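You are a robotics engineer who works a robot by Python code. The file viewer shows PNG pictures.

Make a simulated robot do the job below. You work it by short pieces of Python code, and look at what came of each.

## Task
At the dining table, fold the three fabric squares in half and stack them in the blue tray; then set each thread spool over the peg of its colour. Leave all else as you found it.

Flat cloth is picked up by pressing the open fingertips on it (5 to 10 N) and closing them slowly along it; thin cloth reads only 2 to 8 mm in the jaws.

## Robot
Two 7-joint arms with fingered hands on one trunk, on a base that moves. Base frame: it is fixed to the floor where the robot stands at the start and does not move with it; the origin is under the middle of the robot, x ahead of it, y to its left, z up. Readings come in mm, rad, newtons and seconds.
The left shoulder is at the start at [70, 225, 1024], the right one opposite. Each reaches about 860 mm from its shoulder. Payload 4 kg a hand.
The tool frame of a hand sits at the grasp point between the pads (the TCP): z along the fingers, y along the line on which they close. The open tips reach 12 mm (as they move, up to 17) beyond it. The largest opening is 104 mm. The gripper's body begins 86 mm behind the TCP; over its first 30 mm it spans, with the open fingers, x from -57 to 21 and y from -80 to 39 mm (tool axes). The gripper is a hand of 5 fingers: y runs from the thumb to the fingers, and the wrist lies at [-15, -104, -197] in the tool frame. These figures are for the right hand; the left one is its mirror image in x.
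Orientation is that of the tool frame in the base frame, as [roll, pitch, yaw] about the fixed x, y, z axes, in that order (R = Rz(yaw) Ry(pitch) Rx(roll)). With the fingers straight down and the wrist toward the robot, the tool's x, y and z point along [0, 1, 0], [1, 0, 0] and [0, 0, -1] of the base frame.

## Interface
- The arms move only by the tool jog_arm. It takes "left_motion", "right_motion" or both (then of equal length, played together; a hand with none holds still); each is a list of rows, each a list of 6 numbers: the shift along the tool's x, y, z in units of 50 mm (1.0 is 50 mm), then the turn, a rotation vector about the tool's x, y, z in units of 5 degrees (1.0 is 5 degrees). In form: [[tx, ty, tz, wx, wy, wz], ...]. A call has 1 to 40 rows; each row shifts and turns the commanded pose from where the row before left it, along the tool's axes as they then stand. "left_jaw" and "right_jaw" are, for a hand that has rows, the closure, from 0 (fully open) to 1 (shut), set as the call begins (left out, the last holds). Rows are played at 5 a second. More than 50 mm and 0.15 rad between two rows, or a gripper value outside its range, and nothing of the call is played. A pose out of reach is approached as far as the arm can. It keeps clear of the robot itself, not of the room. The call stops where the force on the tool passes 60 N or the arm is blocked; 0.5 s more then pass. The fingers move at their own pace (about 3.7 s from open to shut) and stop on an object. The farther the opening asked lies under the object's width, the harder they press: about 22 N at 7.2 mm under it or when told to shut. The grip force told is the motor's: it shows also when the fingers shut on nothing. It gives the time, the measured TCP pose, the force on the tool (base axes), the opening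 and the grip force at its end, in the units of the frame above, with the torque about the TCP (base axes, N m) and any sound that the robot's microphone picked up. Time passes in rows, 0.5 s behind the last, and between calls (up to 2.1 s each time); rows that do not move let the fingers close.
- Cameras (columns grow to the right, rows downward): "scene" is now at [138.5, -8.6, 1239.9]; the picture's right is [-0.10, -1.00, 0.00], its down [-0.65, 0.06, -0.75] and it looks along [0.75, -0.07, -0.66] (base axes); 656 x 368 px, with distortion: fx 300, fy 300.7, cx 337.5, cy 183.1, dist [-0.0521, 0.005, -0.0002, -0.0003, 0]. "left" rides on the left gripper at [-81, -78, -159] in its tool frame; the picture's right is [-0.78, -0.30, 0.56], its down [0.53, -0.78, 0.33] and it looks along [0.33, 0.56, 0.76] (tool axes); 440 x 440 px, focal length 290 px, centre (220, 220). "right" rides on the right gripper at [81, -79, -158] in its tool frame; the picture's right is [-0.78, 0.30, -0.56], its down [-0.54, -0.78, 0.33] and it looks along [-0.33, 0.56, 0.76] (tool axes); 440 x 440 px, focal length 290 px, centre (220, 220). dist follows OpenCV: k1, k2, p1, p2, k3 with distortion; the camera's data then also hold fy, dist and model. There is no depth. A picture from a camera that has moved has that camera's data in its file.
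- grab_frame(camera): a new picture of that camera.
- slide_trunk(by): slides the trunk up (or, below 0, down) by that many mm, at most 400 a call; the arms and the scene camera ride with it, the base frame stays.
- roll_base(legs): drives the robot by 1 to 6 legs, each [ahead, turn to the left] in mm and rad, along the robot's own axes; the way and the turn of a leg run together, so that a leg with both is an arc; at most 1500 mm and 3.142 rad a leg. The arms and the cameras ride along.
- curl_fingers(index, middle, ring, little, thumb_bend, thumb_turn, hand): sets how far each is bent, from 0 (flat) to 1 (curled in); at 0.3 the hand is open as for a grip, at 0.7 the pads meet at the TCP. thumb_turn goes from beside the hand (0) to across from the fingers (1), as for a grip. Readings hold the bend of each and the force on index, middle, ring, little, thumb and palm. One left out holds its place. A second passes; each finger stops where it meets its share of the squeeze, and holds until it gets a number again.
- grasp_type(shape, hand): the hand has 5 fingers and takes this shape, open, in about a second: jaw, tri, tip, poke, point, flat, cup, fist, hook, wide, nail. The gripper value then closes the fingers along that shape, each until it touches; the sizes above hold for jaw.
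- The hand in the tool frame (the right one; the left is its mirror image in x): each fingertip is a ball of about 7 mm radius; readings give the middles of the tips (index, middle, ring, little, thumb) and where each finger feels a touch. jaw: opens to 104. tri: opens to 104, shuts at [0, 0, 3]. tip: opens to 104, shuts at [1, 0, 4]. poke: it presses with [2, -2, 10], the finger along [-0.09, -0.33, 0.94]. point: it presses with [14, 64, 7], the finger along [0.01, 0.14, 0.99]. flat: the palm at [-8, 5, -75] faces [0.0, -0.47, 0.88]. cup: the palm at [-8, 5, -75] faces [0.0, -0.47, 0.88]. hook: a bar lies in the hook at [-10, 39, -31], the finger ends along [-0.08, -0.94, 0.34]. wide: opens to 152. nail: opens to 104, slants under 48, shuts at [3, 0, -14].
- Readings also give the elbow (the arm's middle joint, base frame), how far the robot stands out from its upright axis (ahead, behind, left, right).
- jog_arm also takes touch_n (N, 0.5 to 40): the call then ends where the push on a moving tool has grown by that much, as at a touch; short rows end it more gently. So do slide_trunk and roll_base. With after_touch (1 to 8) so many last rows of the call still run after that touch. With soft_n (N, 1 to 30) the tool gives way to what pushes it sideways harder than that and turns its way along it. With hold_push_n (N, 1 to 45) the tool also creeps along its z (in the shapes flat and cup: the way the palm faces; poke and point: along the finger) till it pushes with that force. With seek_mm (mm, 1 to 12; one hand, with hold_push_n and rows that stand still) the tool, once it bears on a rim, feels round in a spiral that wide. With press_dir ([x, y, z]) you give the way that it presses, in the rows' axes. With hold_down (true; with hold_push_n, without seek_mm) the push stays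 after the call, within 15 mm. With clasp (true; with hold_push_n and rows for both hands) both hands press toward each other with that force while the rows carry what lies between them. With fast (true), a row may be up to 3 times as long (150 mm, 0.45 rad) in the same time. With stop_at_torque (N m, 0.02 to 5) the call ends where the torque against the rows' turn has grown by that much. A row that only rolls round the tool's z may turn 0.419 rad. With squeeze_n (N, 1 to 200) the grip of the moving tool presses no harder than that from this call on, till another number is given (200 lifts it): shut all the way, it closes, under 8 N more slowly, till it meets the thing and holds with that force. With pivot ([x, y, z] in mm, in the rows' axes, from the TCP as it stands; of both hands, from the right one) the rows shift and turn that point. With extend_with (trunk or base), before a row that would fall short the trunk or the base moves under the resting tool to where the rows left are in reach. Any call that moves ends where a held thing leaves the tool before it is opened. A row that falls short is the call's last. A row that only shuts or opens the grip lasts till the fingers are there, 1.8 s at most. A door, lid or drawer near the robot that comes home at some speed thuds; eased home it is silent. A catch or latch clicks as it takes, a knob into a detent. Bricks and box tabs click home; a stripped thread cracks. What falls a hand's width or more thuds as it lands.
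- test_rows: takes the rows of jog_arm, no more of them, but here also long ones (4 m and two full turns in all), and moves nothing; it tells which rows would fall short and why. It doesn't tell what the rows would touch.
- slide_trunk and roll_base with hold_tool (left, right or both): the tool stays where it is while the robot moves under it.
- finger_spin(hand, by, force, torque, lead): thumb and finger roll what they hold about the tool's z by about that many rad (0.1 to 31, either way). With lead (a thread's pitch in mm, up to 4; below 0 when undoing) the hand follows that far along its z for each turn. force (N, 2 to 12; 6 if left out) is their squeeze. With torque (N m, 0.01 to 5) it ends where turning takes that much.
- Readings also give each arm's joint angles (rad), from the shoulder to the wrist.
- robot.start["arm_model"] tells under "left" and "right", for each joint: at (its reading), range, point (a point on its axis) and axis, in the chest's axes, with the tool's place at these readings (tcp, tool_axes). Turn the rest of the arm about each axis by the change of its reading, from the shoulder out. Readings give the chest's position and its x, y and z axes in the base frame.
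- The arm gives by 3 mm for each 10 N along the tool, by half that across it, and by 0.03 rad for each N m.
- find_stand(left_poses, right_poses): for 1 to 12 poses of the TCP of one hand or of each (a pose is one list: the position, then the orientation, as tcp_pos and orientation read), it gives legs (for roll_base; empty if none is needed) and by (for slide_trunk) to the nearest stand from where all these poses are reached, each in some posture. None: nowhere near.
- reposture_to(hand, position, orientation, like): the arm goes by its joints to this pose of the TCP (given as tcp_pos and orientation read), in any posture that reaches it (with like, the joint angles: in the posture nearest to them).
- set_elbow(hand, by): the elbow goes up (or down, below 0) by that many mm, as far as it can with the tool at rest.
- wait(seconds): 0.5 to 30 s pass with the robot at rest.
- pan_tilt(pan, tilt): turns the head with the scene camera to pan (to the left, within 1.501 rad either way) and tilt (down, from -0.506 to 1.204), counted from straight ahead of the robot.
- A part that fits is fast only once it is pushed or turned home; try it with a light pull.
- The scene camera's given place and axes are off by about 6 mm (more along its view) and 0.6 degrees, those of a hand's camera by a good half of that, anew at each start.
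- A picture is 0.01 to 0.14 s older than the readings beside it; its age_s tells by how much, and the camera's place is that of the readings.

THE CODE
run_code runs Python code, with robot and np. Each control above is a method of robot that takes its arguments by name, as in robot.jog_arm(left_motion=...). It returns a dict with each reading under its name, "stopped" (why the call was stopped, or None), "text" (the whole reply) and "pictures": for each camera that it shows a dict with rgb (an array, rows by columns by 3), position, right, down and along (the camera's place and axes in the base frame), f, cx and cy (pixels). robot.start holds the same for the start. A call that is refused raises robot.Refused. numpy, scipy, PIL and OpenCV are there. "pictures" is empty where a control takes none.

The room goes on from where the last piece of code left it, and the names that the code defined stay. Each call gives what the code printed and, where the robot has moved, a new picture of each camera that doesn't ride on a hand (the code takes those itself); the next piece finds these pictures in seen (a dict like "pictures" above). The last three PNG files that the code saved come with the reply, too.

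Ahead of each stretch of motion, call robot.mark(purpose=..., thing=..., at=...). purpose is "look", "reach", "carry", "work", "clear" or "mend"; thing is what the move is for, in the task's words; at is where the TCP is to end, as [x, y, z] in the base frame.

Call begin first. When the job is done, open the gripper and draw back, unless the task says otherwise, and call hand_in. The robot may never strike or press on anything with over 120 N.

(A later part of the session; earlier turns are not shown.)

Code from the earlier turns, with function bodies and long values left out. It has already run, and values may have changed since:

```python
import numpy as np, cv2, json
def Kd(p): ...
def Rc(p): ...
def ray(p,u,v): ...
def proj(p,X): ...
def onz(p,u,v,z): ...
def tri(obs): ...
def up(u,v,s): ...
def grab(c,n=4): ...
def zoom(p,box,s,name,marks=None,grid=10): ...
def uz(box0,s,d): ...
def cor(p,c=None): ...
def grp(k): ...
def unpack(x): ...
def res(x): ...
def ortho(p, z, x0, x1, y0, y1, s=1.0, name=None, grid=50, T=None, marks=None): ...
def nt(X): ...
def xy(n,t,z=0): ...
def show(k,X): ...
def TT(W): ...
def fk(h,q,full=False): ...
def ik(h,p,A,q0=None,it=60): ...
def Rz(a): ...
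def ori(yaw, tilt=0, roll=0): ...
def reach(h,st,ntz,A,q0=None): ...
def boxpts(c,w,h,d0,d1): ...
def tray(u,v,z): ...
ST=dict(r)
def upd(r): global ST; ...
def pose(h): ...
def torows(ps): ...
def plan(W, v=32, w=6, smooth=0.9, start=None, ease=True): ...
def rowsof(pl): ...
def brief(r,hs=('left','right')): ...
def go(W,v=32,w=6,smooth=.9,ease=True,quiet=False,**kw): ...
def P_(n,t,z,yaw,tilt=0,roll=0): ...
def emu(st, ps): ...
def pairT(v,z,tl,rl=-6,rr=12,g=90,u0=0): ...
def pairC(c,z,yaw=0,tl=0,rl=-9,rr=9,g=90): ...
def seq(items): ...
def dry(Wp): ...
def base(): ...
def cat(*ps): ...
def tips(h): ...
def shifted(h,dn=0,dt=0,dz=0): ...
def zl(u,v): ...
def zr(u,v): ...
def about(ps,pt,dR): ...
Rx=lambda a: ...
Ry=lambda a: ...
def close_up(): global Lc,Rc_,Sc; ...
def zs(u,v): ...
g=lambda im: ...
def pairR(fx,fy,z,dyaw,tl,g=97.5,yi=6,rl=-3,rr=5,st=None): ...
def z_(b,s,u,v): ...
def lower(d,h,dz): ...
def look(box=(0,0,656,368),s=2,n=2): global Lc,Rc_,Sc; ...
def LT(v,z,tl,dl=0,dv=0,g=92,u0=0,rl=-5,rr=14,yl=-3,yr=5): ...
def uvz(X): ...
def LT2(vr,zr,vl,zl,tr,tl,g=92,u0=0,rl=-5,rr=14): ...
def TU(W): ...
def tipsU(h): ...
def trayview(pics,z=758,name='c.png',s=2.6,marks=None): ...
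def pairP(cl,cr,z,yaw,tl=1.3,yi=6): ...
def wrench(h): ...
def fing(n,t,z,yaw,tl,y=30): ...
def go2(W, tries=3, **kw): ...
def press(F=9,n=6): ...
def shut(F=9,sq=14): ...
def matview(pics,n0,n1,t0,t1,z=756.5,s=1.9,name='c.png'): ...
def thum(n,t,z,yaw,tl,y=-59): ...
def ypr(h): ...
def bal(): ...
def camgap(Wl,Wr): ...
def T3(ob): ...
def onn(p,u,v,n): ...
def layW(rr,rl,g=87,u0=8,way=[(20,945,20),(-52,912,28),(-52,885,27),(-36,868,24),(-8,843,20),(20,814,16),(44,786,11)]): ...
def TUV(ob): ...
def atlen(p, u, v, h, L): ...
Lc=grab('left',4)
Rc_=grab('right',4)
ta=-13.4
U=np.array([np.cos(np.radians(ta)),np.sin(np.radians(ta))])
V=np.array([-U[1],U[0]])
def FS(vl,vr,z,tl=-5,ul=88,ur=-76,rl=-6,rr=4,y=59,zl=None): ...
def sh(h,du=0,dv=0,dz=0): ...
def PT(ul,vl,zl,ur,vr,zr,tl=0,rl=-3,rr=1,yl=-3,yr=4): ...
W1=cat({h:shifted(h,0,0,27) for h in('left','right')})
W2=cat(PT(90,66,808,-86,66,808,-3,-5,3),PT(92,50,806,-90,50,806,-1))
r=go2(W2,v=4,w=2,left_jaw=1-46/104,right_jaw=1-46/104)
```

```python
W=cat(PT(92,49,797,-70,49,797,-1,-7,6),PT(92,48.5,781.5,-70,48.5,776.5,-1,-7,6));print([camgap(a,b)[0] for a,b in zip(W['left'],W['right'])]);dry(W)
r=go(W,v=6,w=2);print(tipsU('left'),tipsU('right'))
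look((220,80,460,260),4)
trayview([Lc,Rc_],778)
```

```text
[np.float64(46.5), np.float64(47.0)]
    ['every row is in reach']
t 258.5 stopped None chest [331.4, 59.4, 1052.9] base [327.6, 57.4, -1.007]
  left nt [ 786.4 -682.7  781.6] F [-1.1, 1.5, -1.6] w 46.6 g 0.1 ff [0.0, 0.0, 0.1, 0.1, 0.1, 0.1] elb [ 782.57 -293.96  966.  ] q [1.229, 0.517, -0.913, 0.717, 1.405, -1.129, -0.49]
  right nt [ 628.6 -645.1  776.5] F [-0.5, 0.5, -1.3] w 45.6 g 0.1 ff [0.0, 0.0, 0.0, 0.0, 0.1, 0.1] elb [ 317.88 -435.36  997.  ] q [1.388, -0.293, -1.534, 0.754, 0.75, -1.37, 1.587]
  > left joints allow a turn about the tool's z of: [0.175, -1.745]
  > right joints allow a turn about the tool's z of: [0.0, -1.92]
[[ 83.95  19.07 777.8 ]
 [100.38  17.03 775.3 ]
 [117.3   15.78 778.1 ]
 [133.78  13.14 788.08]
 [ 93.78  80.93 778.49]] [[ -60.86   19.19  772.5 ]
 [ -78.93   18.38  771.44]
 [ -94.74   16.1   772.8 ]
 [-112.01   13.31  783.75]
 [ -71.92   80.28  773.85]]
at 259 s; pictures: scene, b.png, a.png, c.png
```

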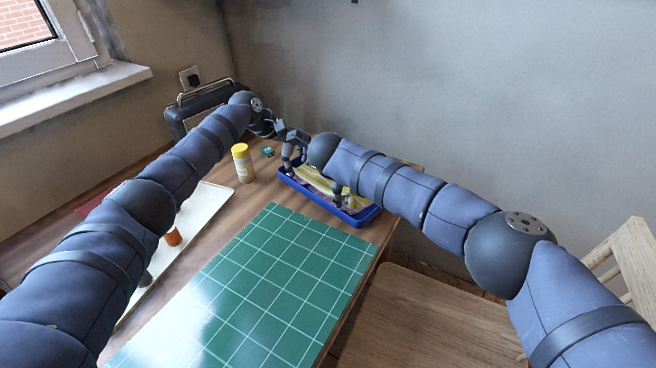

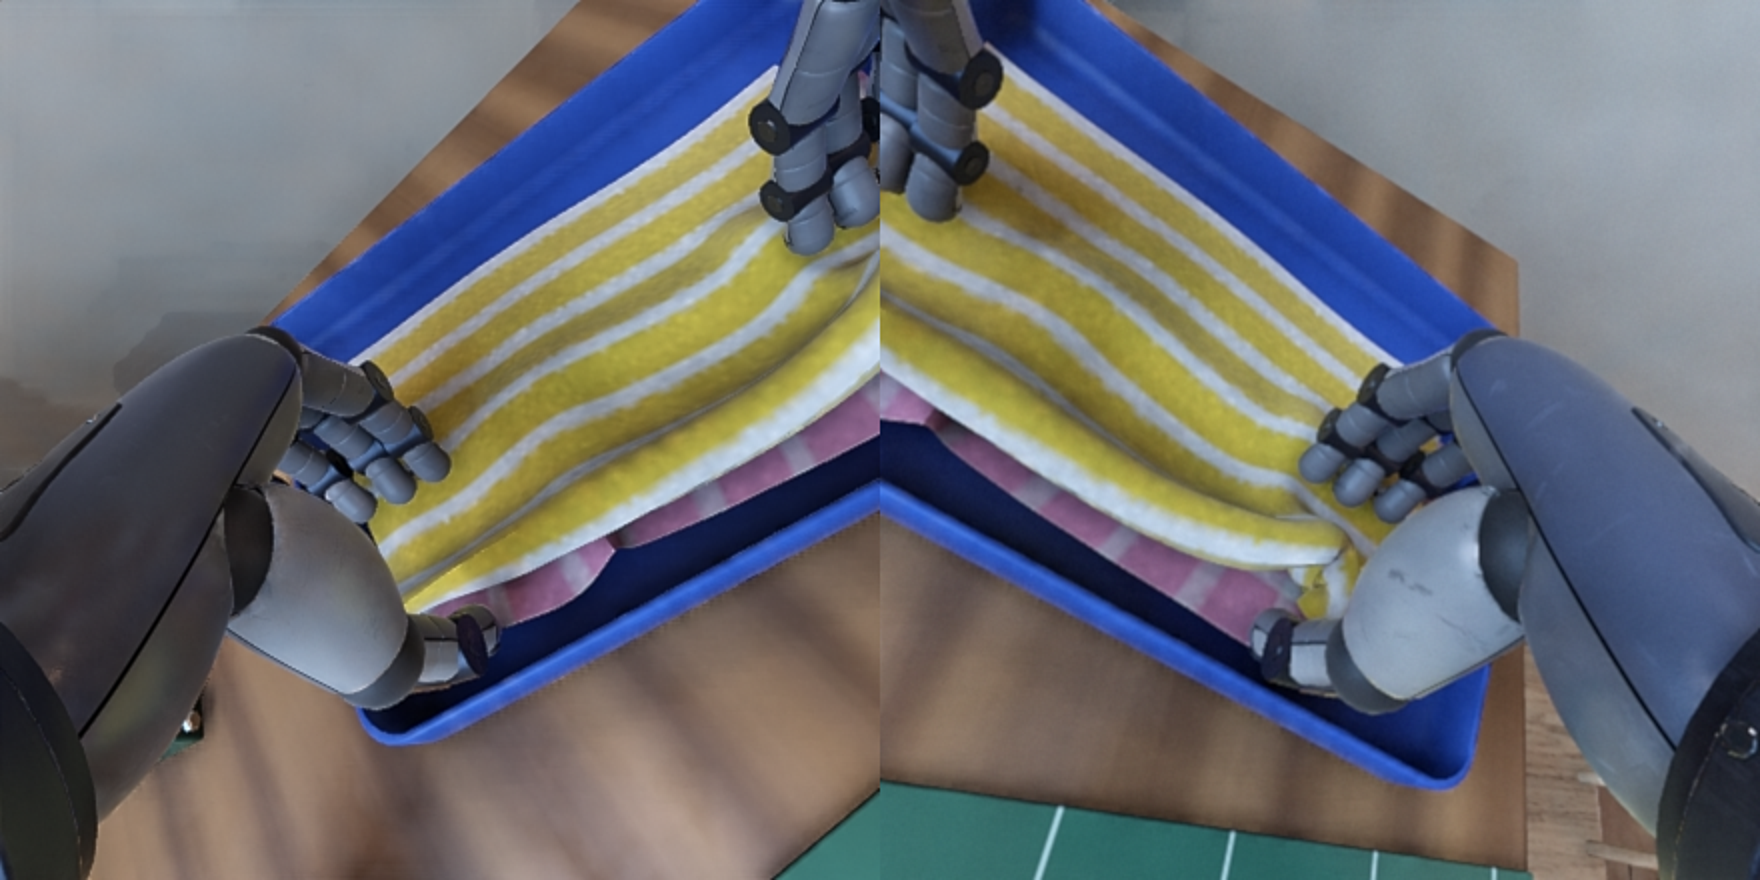

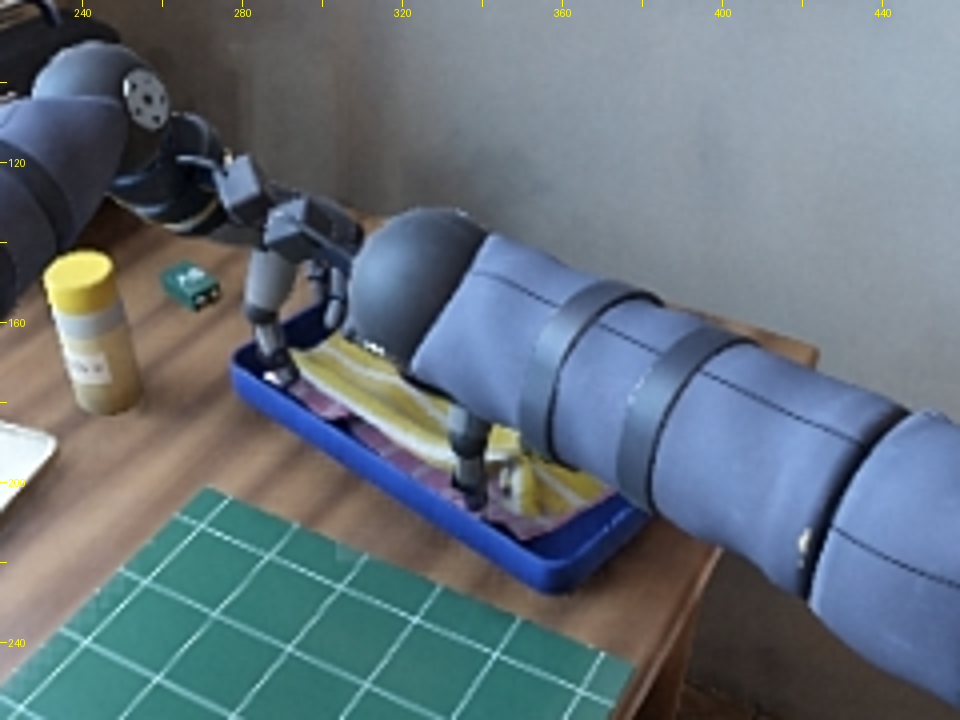

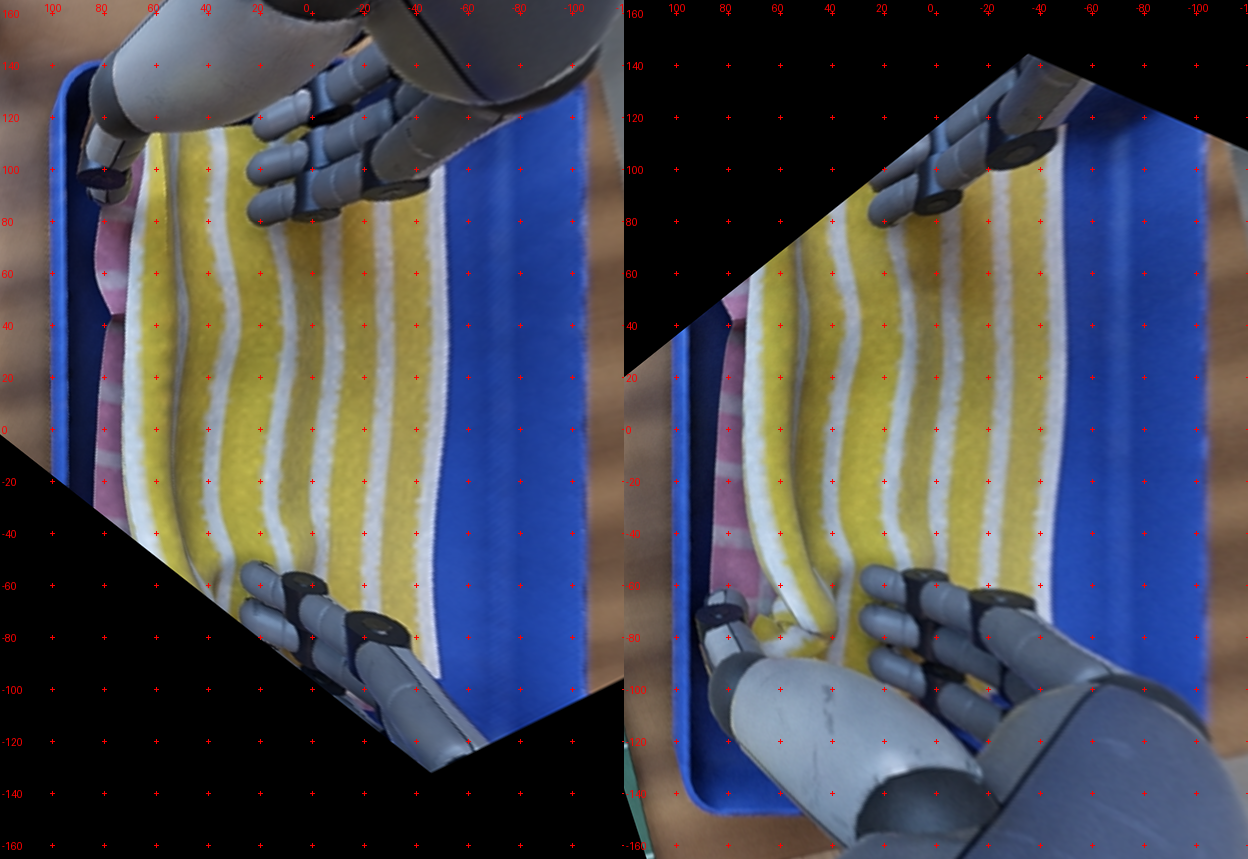

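```python
W=cat(PT(92,49,779,-70,44,776.5,-1,-7,6),PT(92,50,778.5,-90,42,776.5,-1,-5,3))
r=go2(W,v=[2,4],w=2,left_jaw=1-16/104,right_jaw=1-16/104,squeeze_n=14);brief(r);print(tipsU('left'),tipsU('right'))
look((260,130,420,250),6)
trayview([Lc,Rc_],778)
```

```text
stopped in row 5 (right hand): the held thing left the tool; the commanded pose is now the measured one
t 262.4 stopped None chest [331.3, 59.4, 1052.9] base [327.6, 57.4, -1.007]
  left nt [ 787.1 -681.1  778.7] F [-0.9, 2.5, -1.0] w 13.9 g 0.1 ff [0.0, 0.1, 0.0, 0.2, 0.0, 0.1] elb [ 786.   -289.81  963.  ] q [1.216, 0.532, -0.925, 0.764, 1.375, -1.115, -0.464]
  right nt [ 608.  -646.9  776.6] F [-0.7, 2.1, -1.8] w 15.6 g 0.0 ff [0.0, 0.0, 0.0, 0.1, 0.1, 0.0] elb [ 304.38 -444.67  997.  ] q [1.389, -0.244, -1.531, 0.817, 0.759, -1.421, 1.562]
  > left joints allow a turn about the tool's z of: [0.349, -1.92]
  > right joints allow a turn about the tool's z of: [0.175, -1.92]
[[ 85.03  35.75 775.22]
 [101.89  34.79 773.24]
 [117.7   34.36 777.29]
 [133.88  30.99 786.15]
 [ 92.75  66.87 776.2 ]] [[ -82.55   28.03  772.55]
 [ -99.03   25.89  772.  ]
 [-116.84   25.29  775.22]
 [-132.13   21.1   786.11]
 [ -91.17   57.58  773.77]]
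at 262 s; pictures: scene, b.png, a.png, c.png
```

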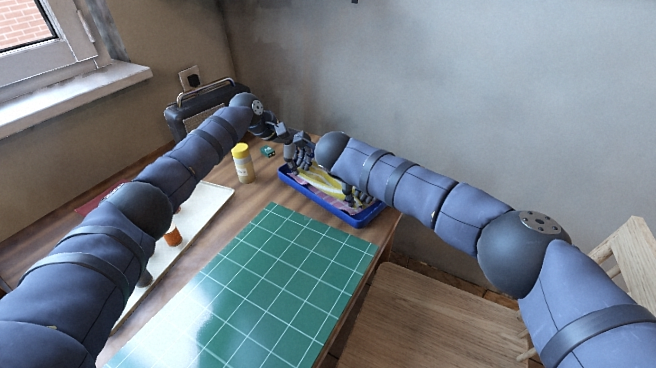

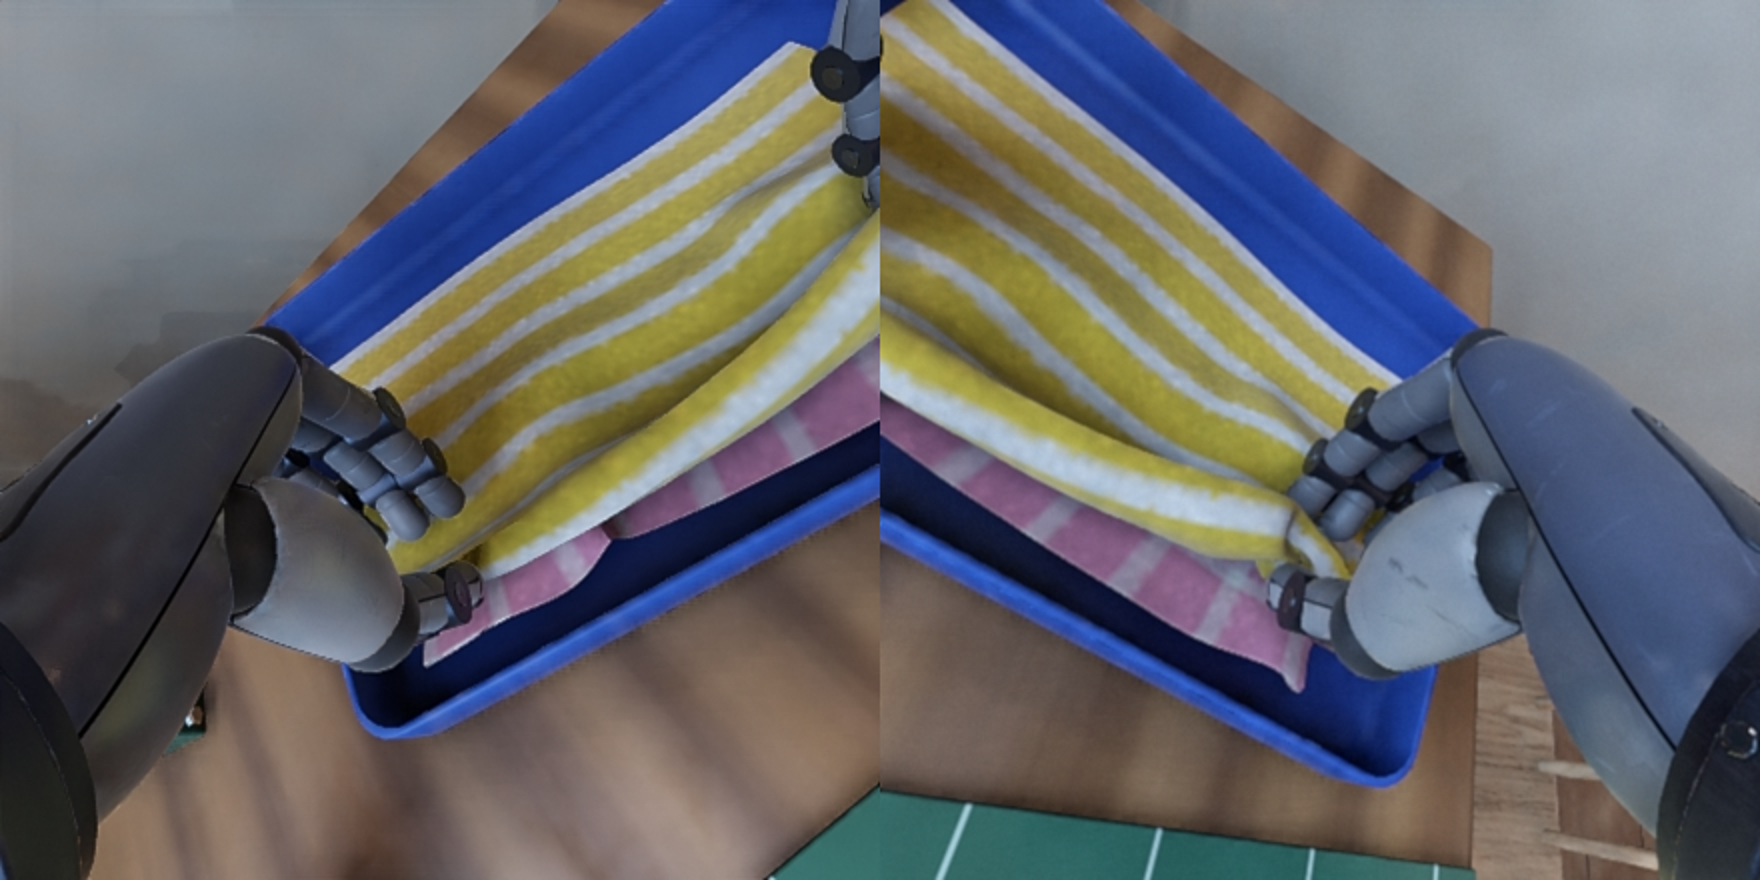

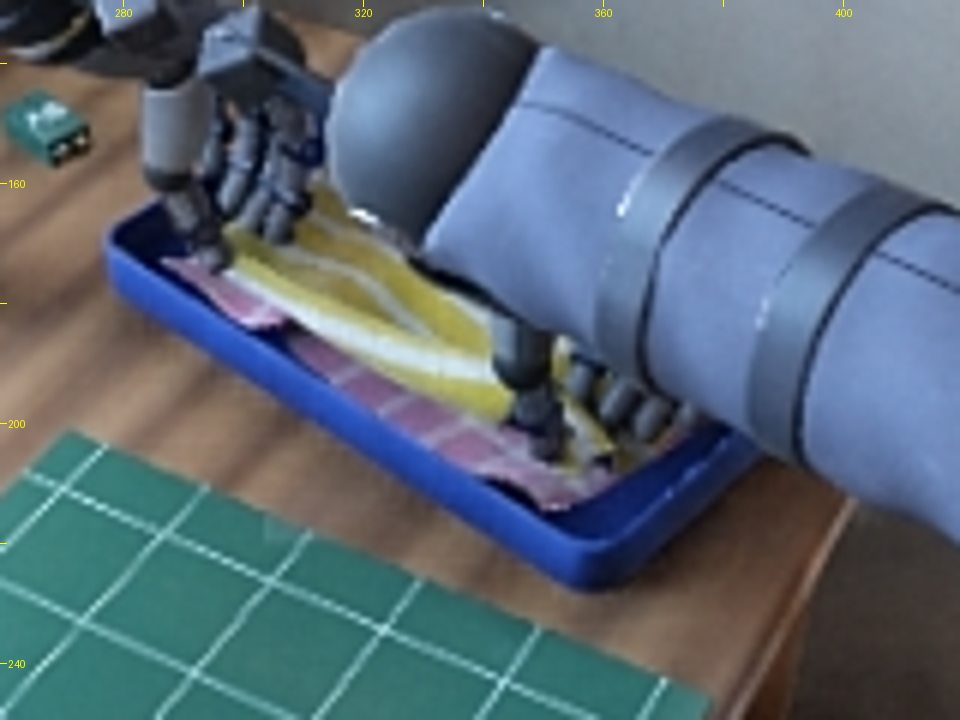

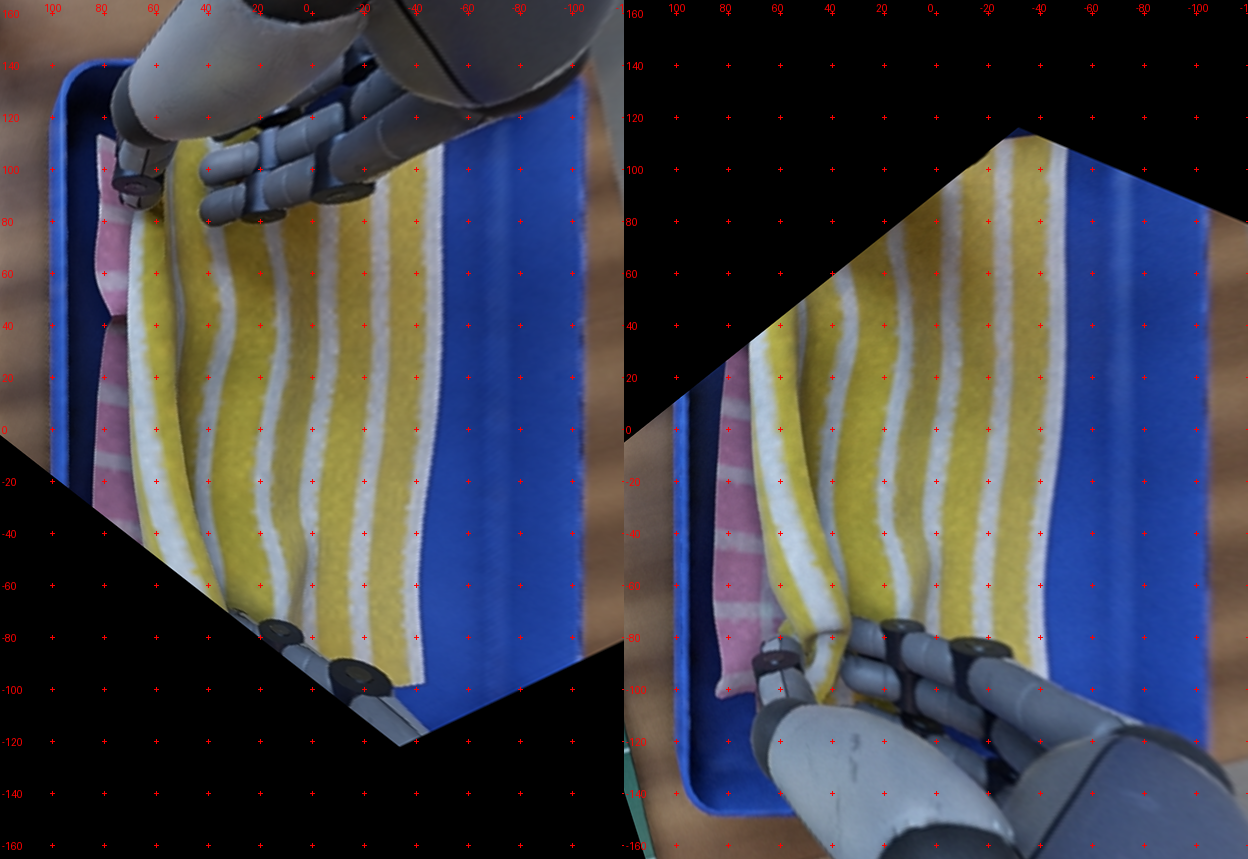

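```python
r=go2(cat({'left':PT(88,50,783,0,0,0,-1,-5)['left'],'right':PT(0,0,0,-90,43,776.5,-1,-5,3)['right']}),v=1.2,w=2,left_jaw=1-42/104,right_jaw=1,squeeze_n=14);brief(r)
print(ST['right_fingertips'])
look((260,130,420,250),6)
```

```text
t 264.9 stopped None chest [331.2, 59.4, 1052.9] base [327.6, 57.4, -1.007]
  left nt [ 782.3 -681.1  782.3] F [-0.4, 1.3, -1.3] w 40.5 g 0.0 ff [0.1, 0.1, 0.0, 0.0, 0.0, 0.0] elb [ 789.13 -286.62  961.  ] q [1.208, 0.545, -0.922, 0.805, 1.372, -1.11, -0.44]
  right nt [ 607.7 -646.4  776.6] F [-1.7, 2.5, -1.2] w 0.0 g 13.6 ff [0.0, 0.0, 0.0, 0.0, 0.1, 0.0] elb [ 305.64 -444.02  997.  ] q [1.391, -0.248, -1.534, 0.813, 0.756, -1.426, 1.56]
  > left joints allow a turn about the tool's z of: [0.349, -1.92]
  > right joints allow a turn about the tool's z of: [0.175, -1.92]
[[9.4, 4.0, 5.0], [-10.5, 2.4, 3.9], [-27.7, 0.1, 1.3], [-42.1, 1.8, -13.5], [-0.4, -6.7, 4.0]]
at 265 s; pictures: scene, b.png, a.png
```

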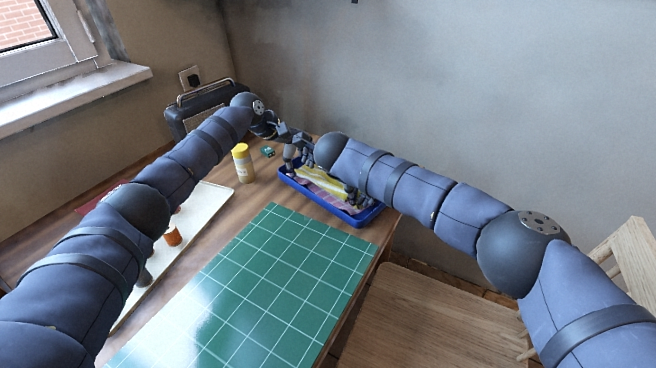

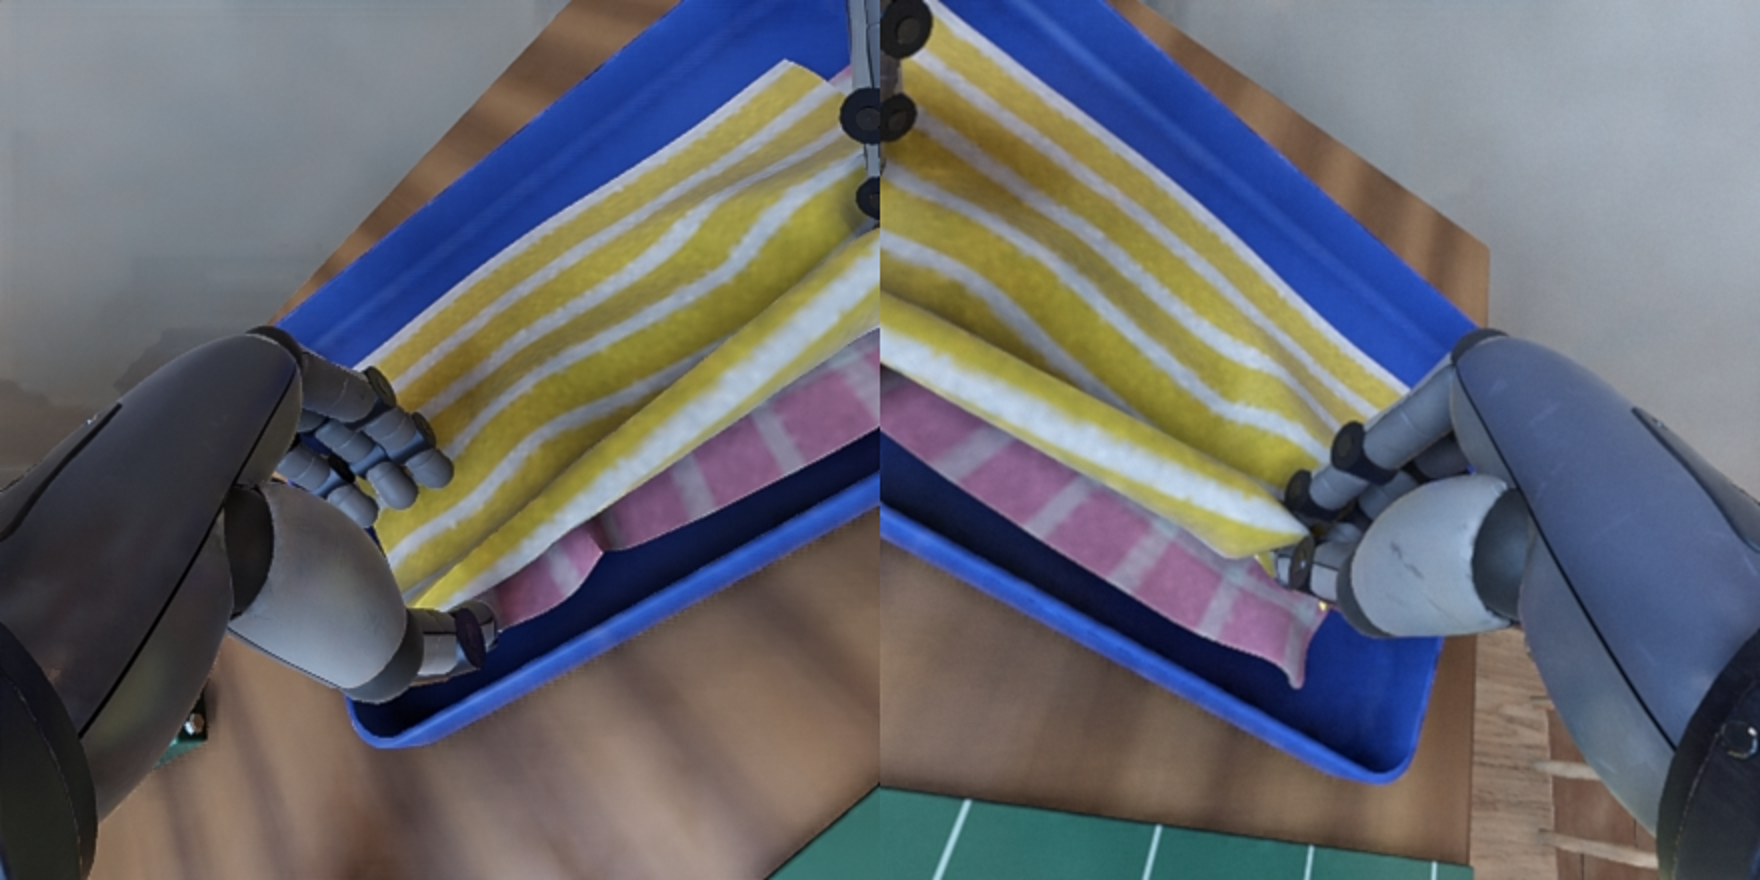

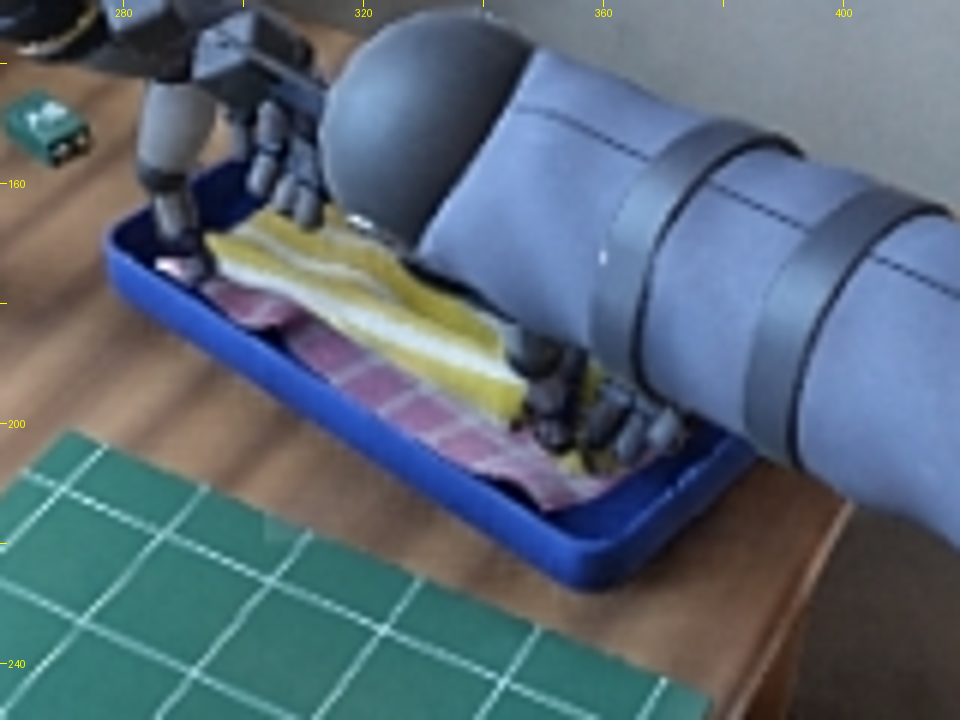

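```python
r=go2({'right':[PT(0,0,0,-86,36,832,2,-5,5)['right']]},v=10);brief(r);print(camgap(pose('left'),pose('right')))
look((260,130,420,250),6)
trayview([Lc,Rc_],778)
```

```text
t 266.9 stopped None chest [331.3, 59.4, 1052.9] base [327.6, 57.4, -1.007]
  left nt [ 782.4 -680.6  782.9] F [-0.5, 1.1, -0.9] w 40.5 g 0.1 ff [0.0, 0.1, 0.0, 0.1, 0.0, 0.0] elb [ 789.44 -285.67  961.1 ] q [1.208, 0.546, -0.922, 0.81, 1.372, -1.11, -0.436]
  right nt [ 609.7 -654.   831.7] F [-1.8, 1.0, -1.0] w 0.0 g 14.1 ff [0.0, 0.0, 0.1, 0.0, 0.0, 0.0] elb [ 298.76 -452.32 1021.  ] q [1.464, -0.218, -1.484, 0.888, 0.745, -1.484, 1.567]
  > right joints allow a turn about the tool's z of: [0.175, -1.92]
(np.float64(66.7), array([ 49.5,  -6.6, -44.3]))
at 267 s; pictures: scene, b.png, a.png, c.png
```

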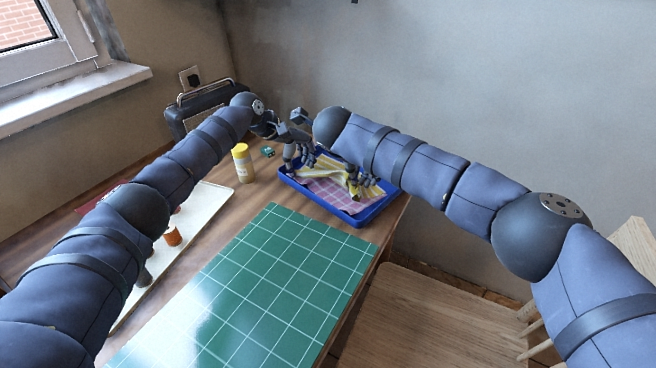

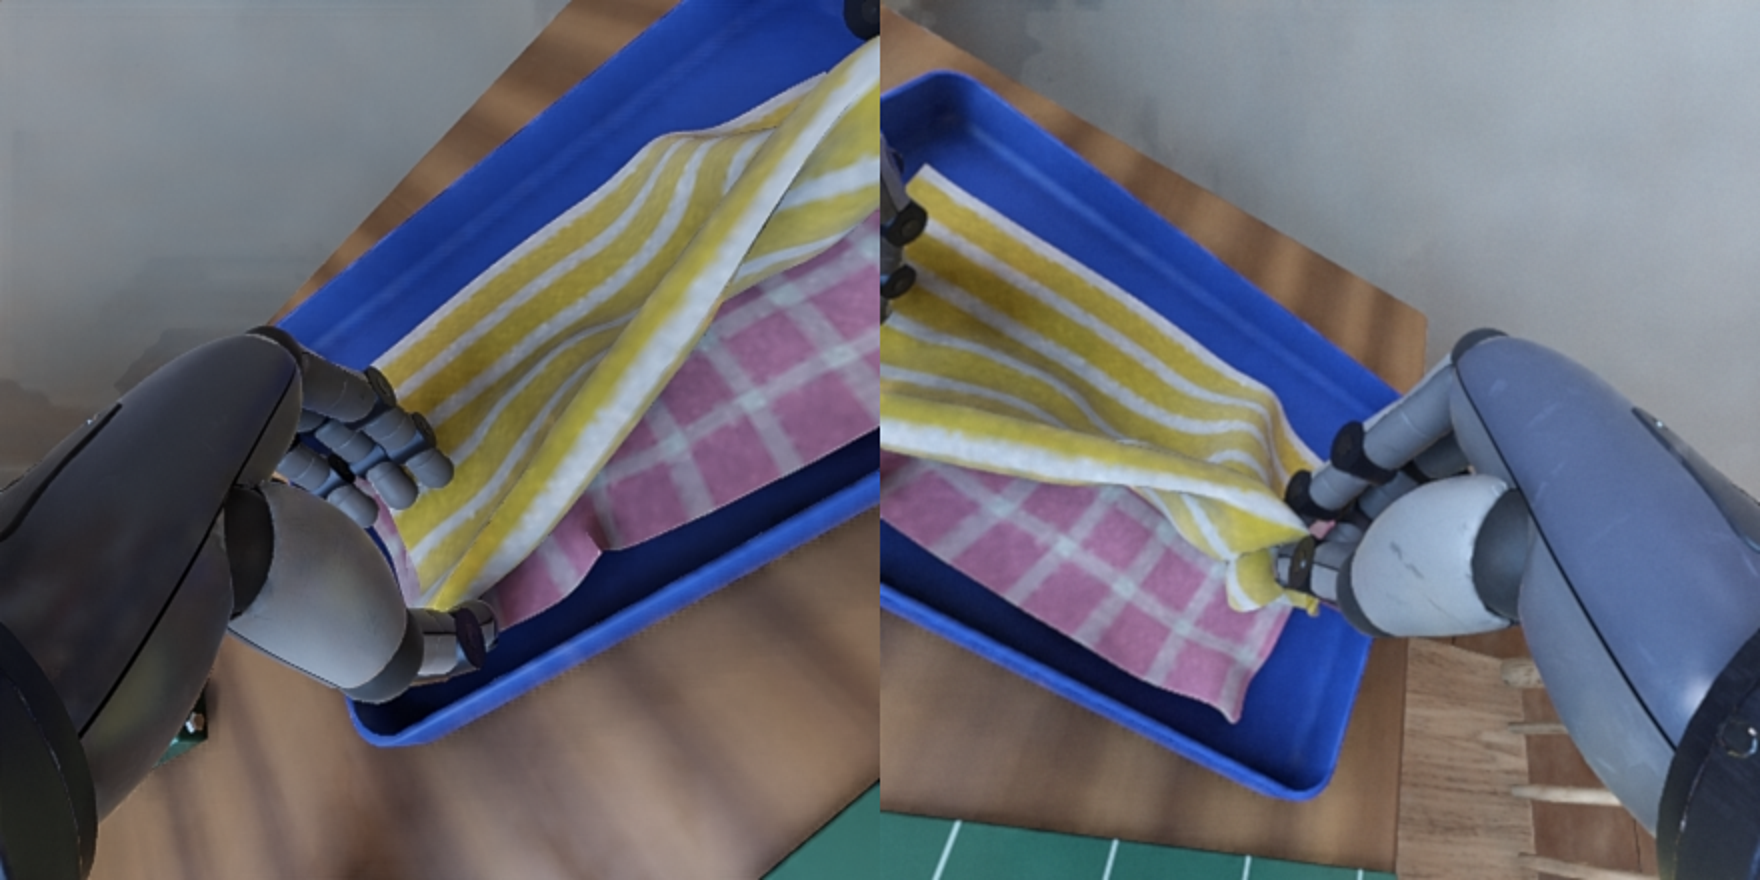

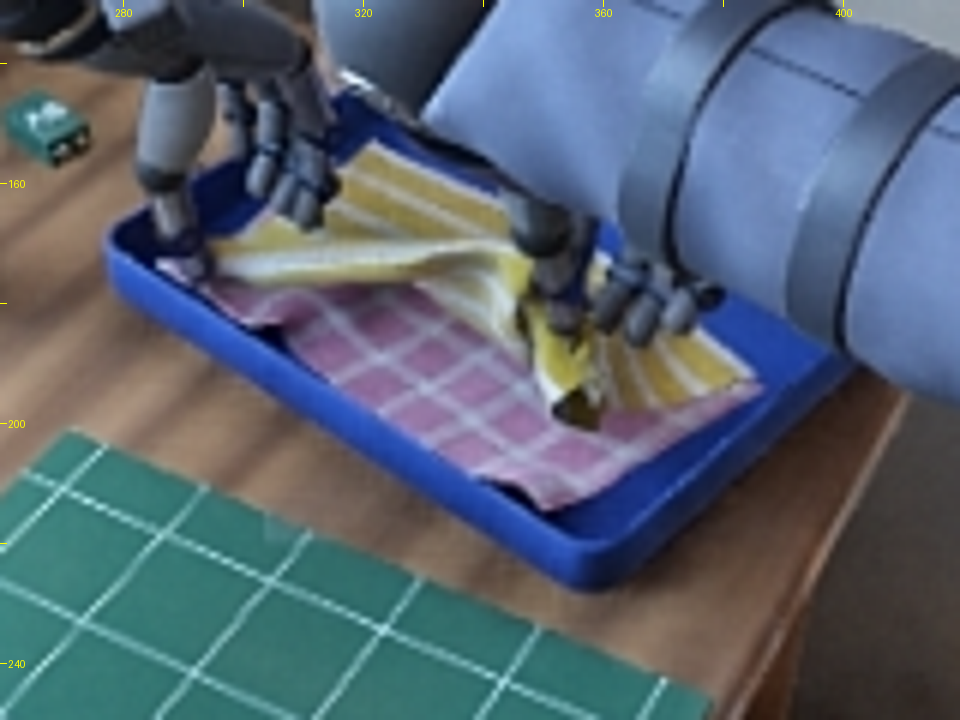

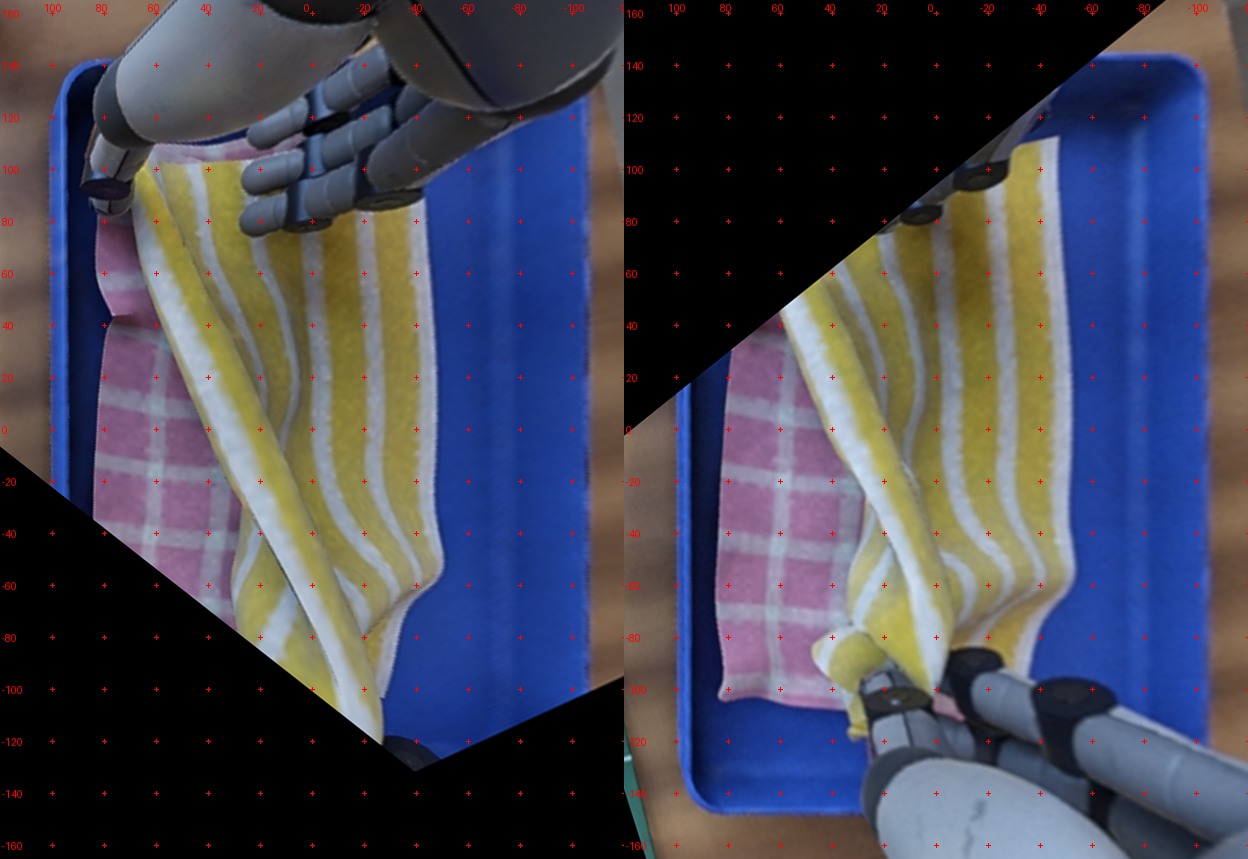

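```python
Sc=grab('scene',6);L_,R_,S_=cor(Lc),cor(Rc_),cor(Sc)
zoom(Sc,(275,150,365,205),14,'a.png',grid=5)
def lineplane(pa,a,b,pb,pts):
    o=np.array(pa['position']);nrm=np.cross(onz(pa,*a,700)-o,onz(pa,*b,700)-o);o2=np.array(pb['position']);out=[]
    for q in pts:
        d=onz(pb,*q,700)-o2;out.append(o2+d*((o-o2)@nrm)/(d@nrm))
    return out
for X in lineplane(S_,(297,174),(322,172),L_,[(240,291),(267,262),(300,215),(335,165)]):print(uvz(X).round(1))
for X in lineplane(R_,(0,217),(90,227),L_,[(240,291),(267,262),(300,215),(335,165)]):print(uvz(X).round(1))
```

```text
[ 82.2  66.  777.7]
[ 54.6  65.2 793.5]
[ 24.3  58.  807.6]
[ -2.8  51.5 820.2]
[ 37.4 116.9 911.9]
[ 39.6  98.4 872.1]
[ 24.3  61.  813.4]
[-113.7 -271.1  296. ]
at 267 s; pictures: a.png
```

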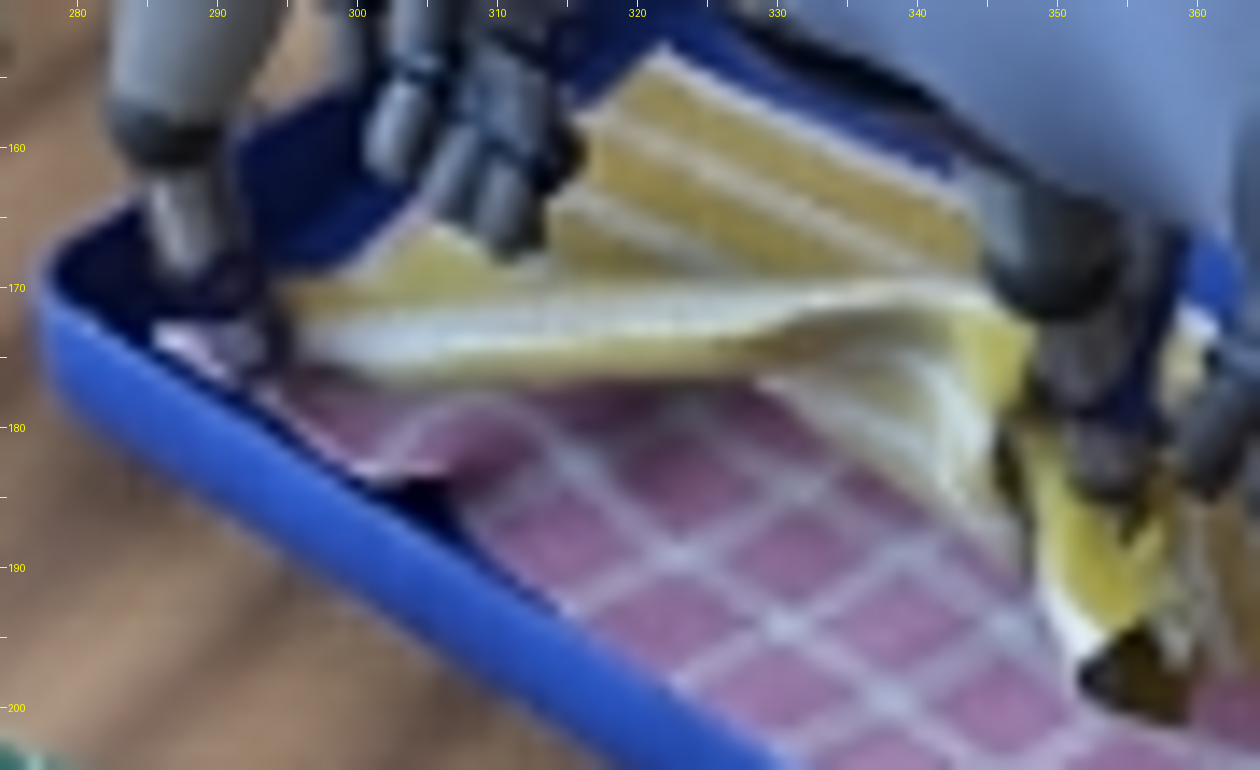

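```python
W=cat({'left':PT(80,50,789,0,0,0,-1,-15)['left'],'right':PT(0,0,0,-70,38,872,3,-5,9)['right']});dry(W);print(camgap(W['left'][0],W['right'][0]))
r=go2(W,v=9,w=2.5);brief(r);print(tipsU('left'))
look((275,130,375,205),10,4)
trayview([Lc,Rc_],785)
```

```text
['every row is in reach']
(np.float64(98.6), array([ 65.4, -18.2, -71.5]))
t 268.7 stopped None chest [331.5, 59.7, 1052.7] base [327.6, 57.4, -1.007]
  left nt [ 775.2 -678.1  788.9] F [0.6, 0.9, -1.3] w 40.5 g 0.0 ff [0.0, 0.0, 0.1, 0.0, 0.0, 0.1] elb [ 774.74 -301.95  970.  ] q [1.248, 0.482, -0.855, 0.609, 1.485, -1.208, -0.522]
  right nt [ 626.2 -654.6  871.9] F [-0.4, 1.4, -1.3] w 0.0 g 14.2 ff [0.1, 0.0, 0.1, 0.1, 0.0, 0.0] elb [ 299.71 -452.62 1041.  ] q [1.525, -0.222, -1.464, 0.908, 0.768, -1.468, 1.592]
  > left joints allow a turn about the tool's z of: [0.175, -1.745]
  > right joints allow a turn about the tool's z of: [0.175, -1.92]
[[ 72.32  23.84 786.31]
 [ 88.62  21.83 781.34]
 [105.67  21.54 780.06]
 [122.67  16.79 788.08]
 [ 81.12  79.79 786.08]]
at 269 s; pictures: scene, b.png, a.png, c.png
```

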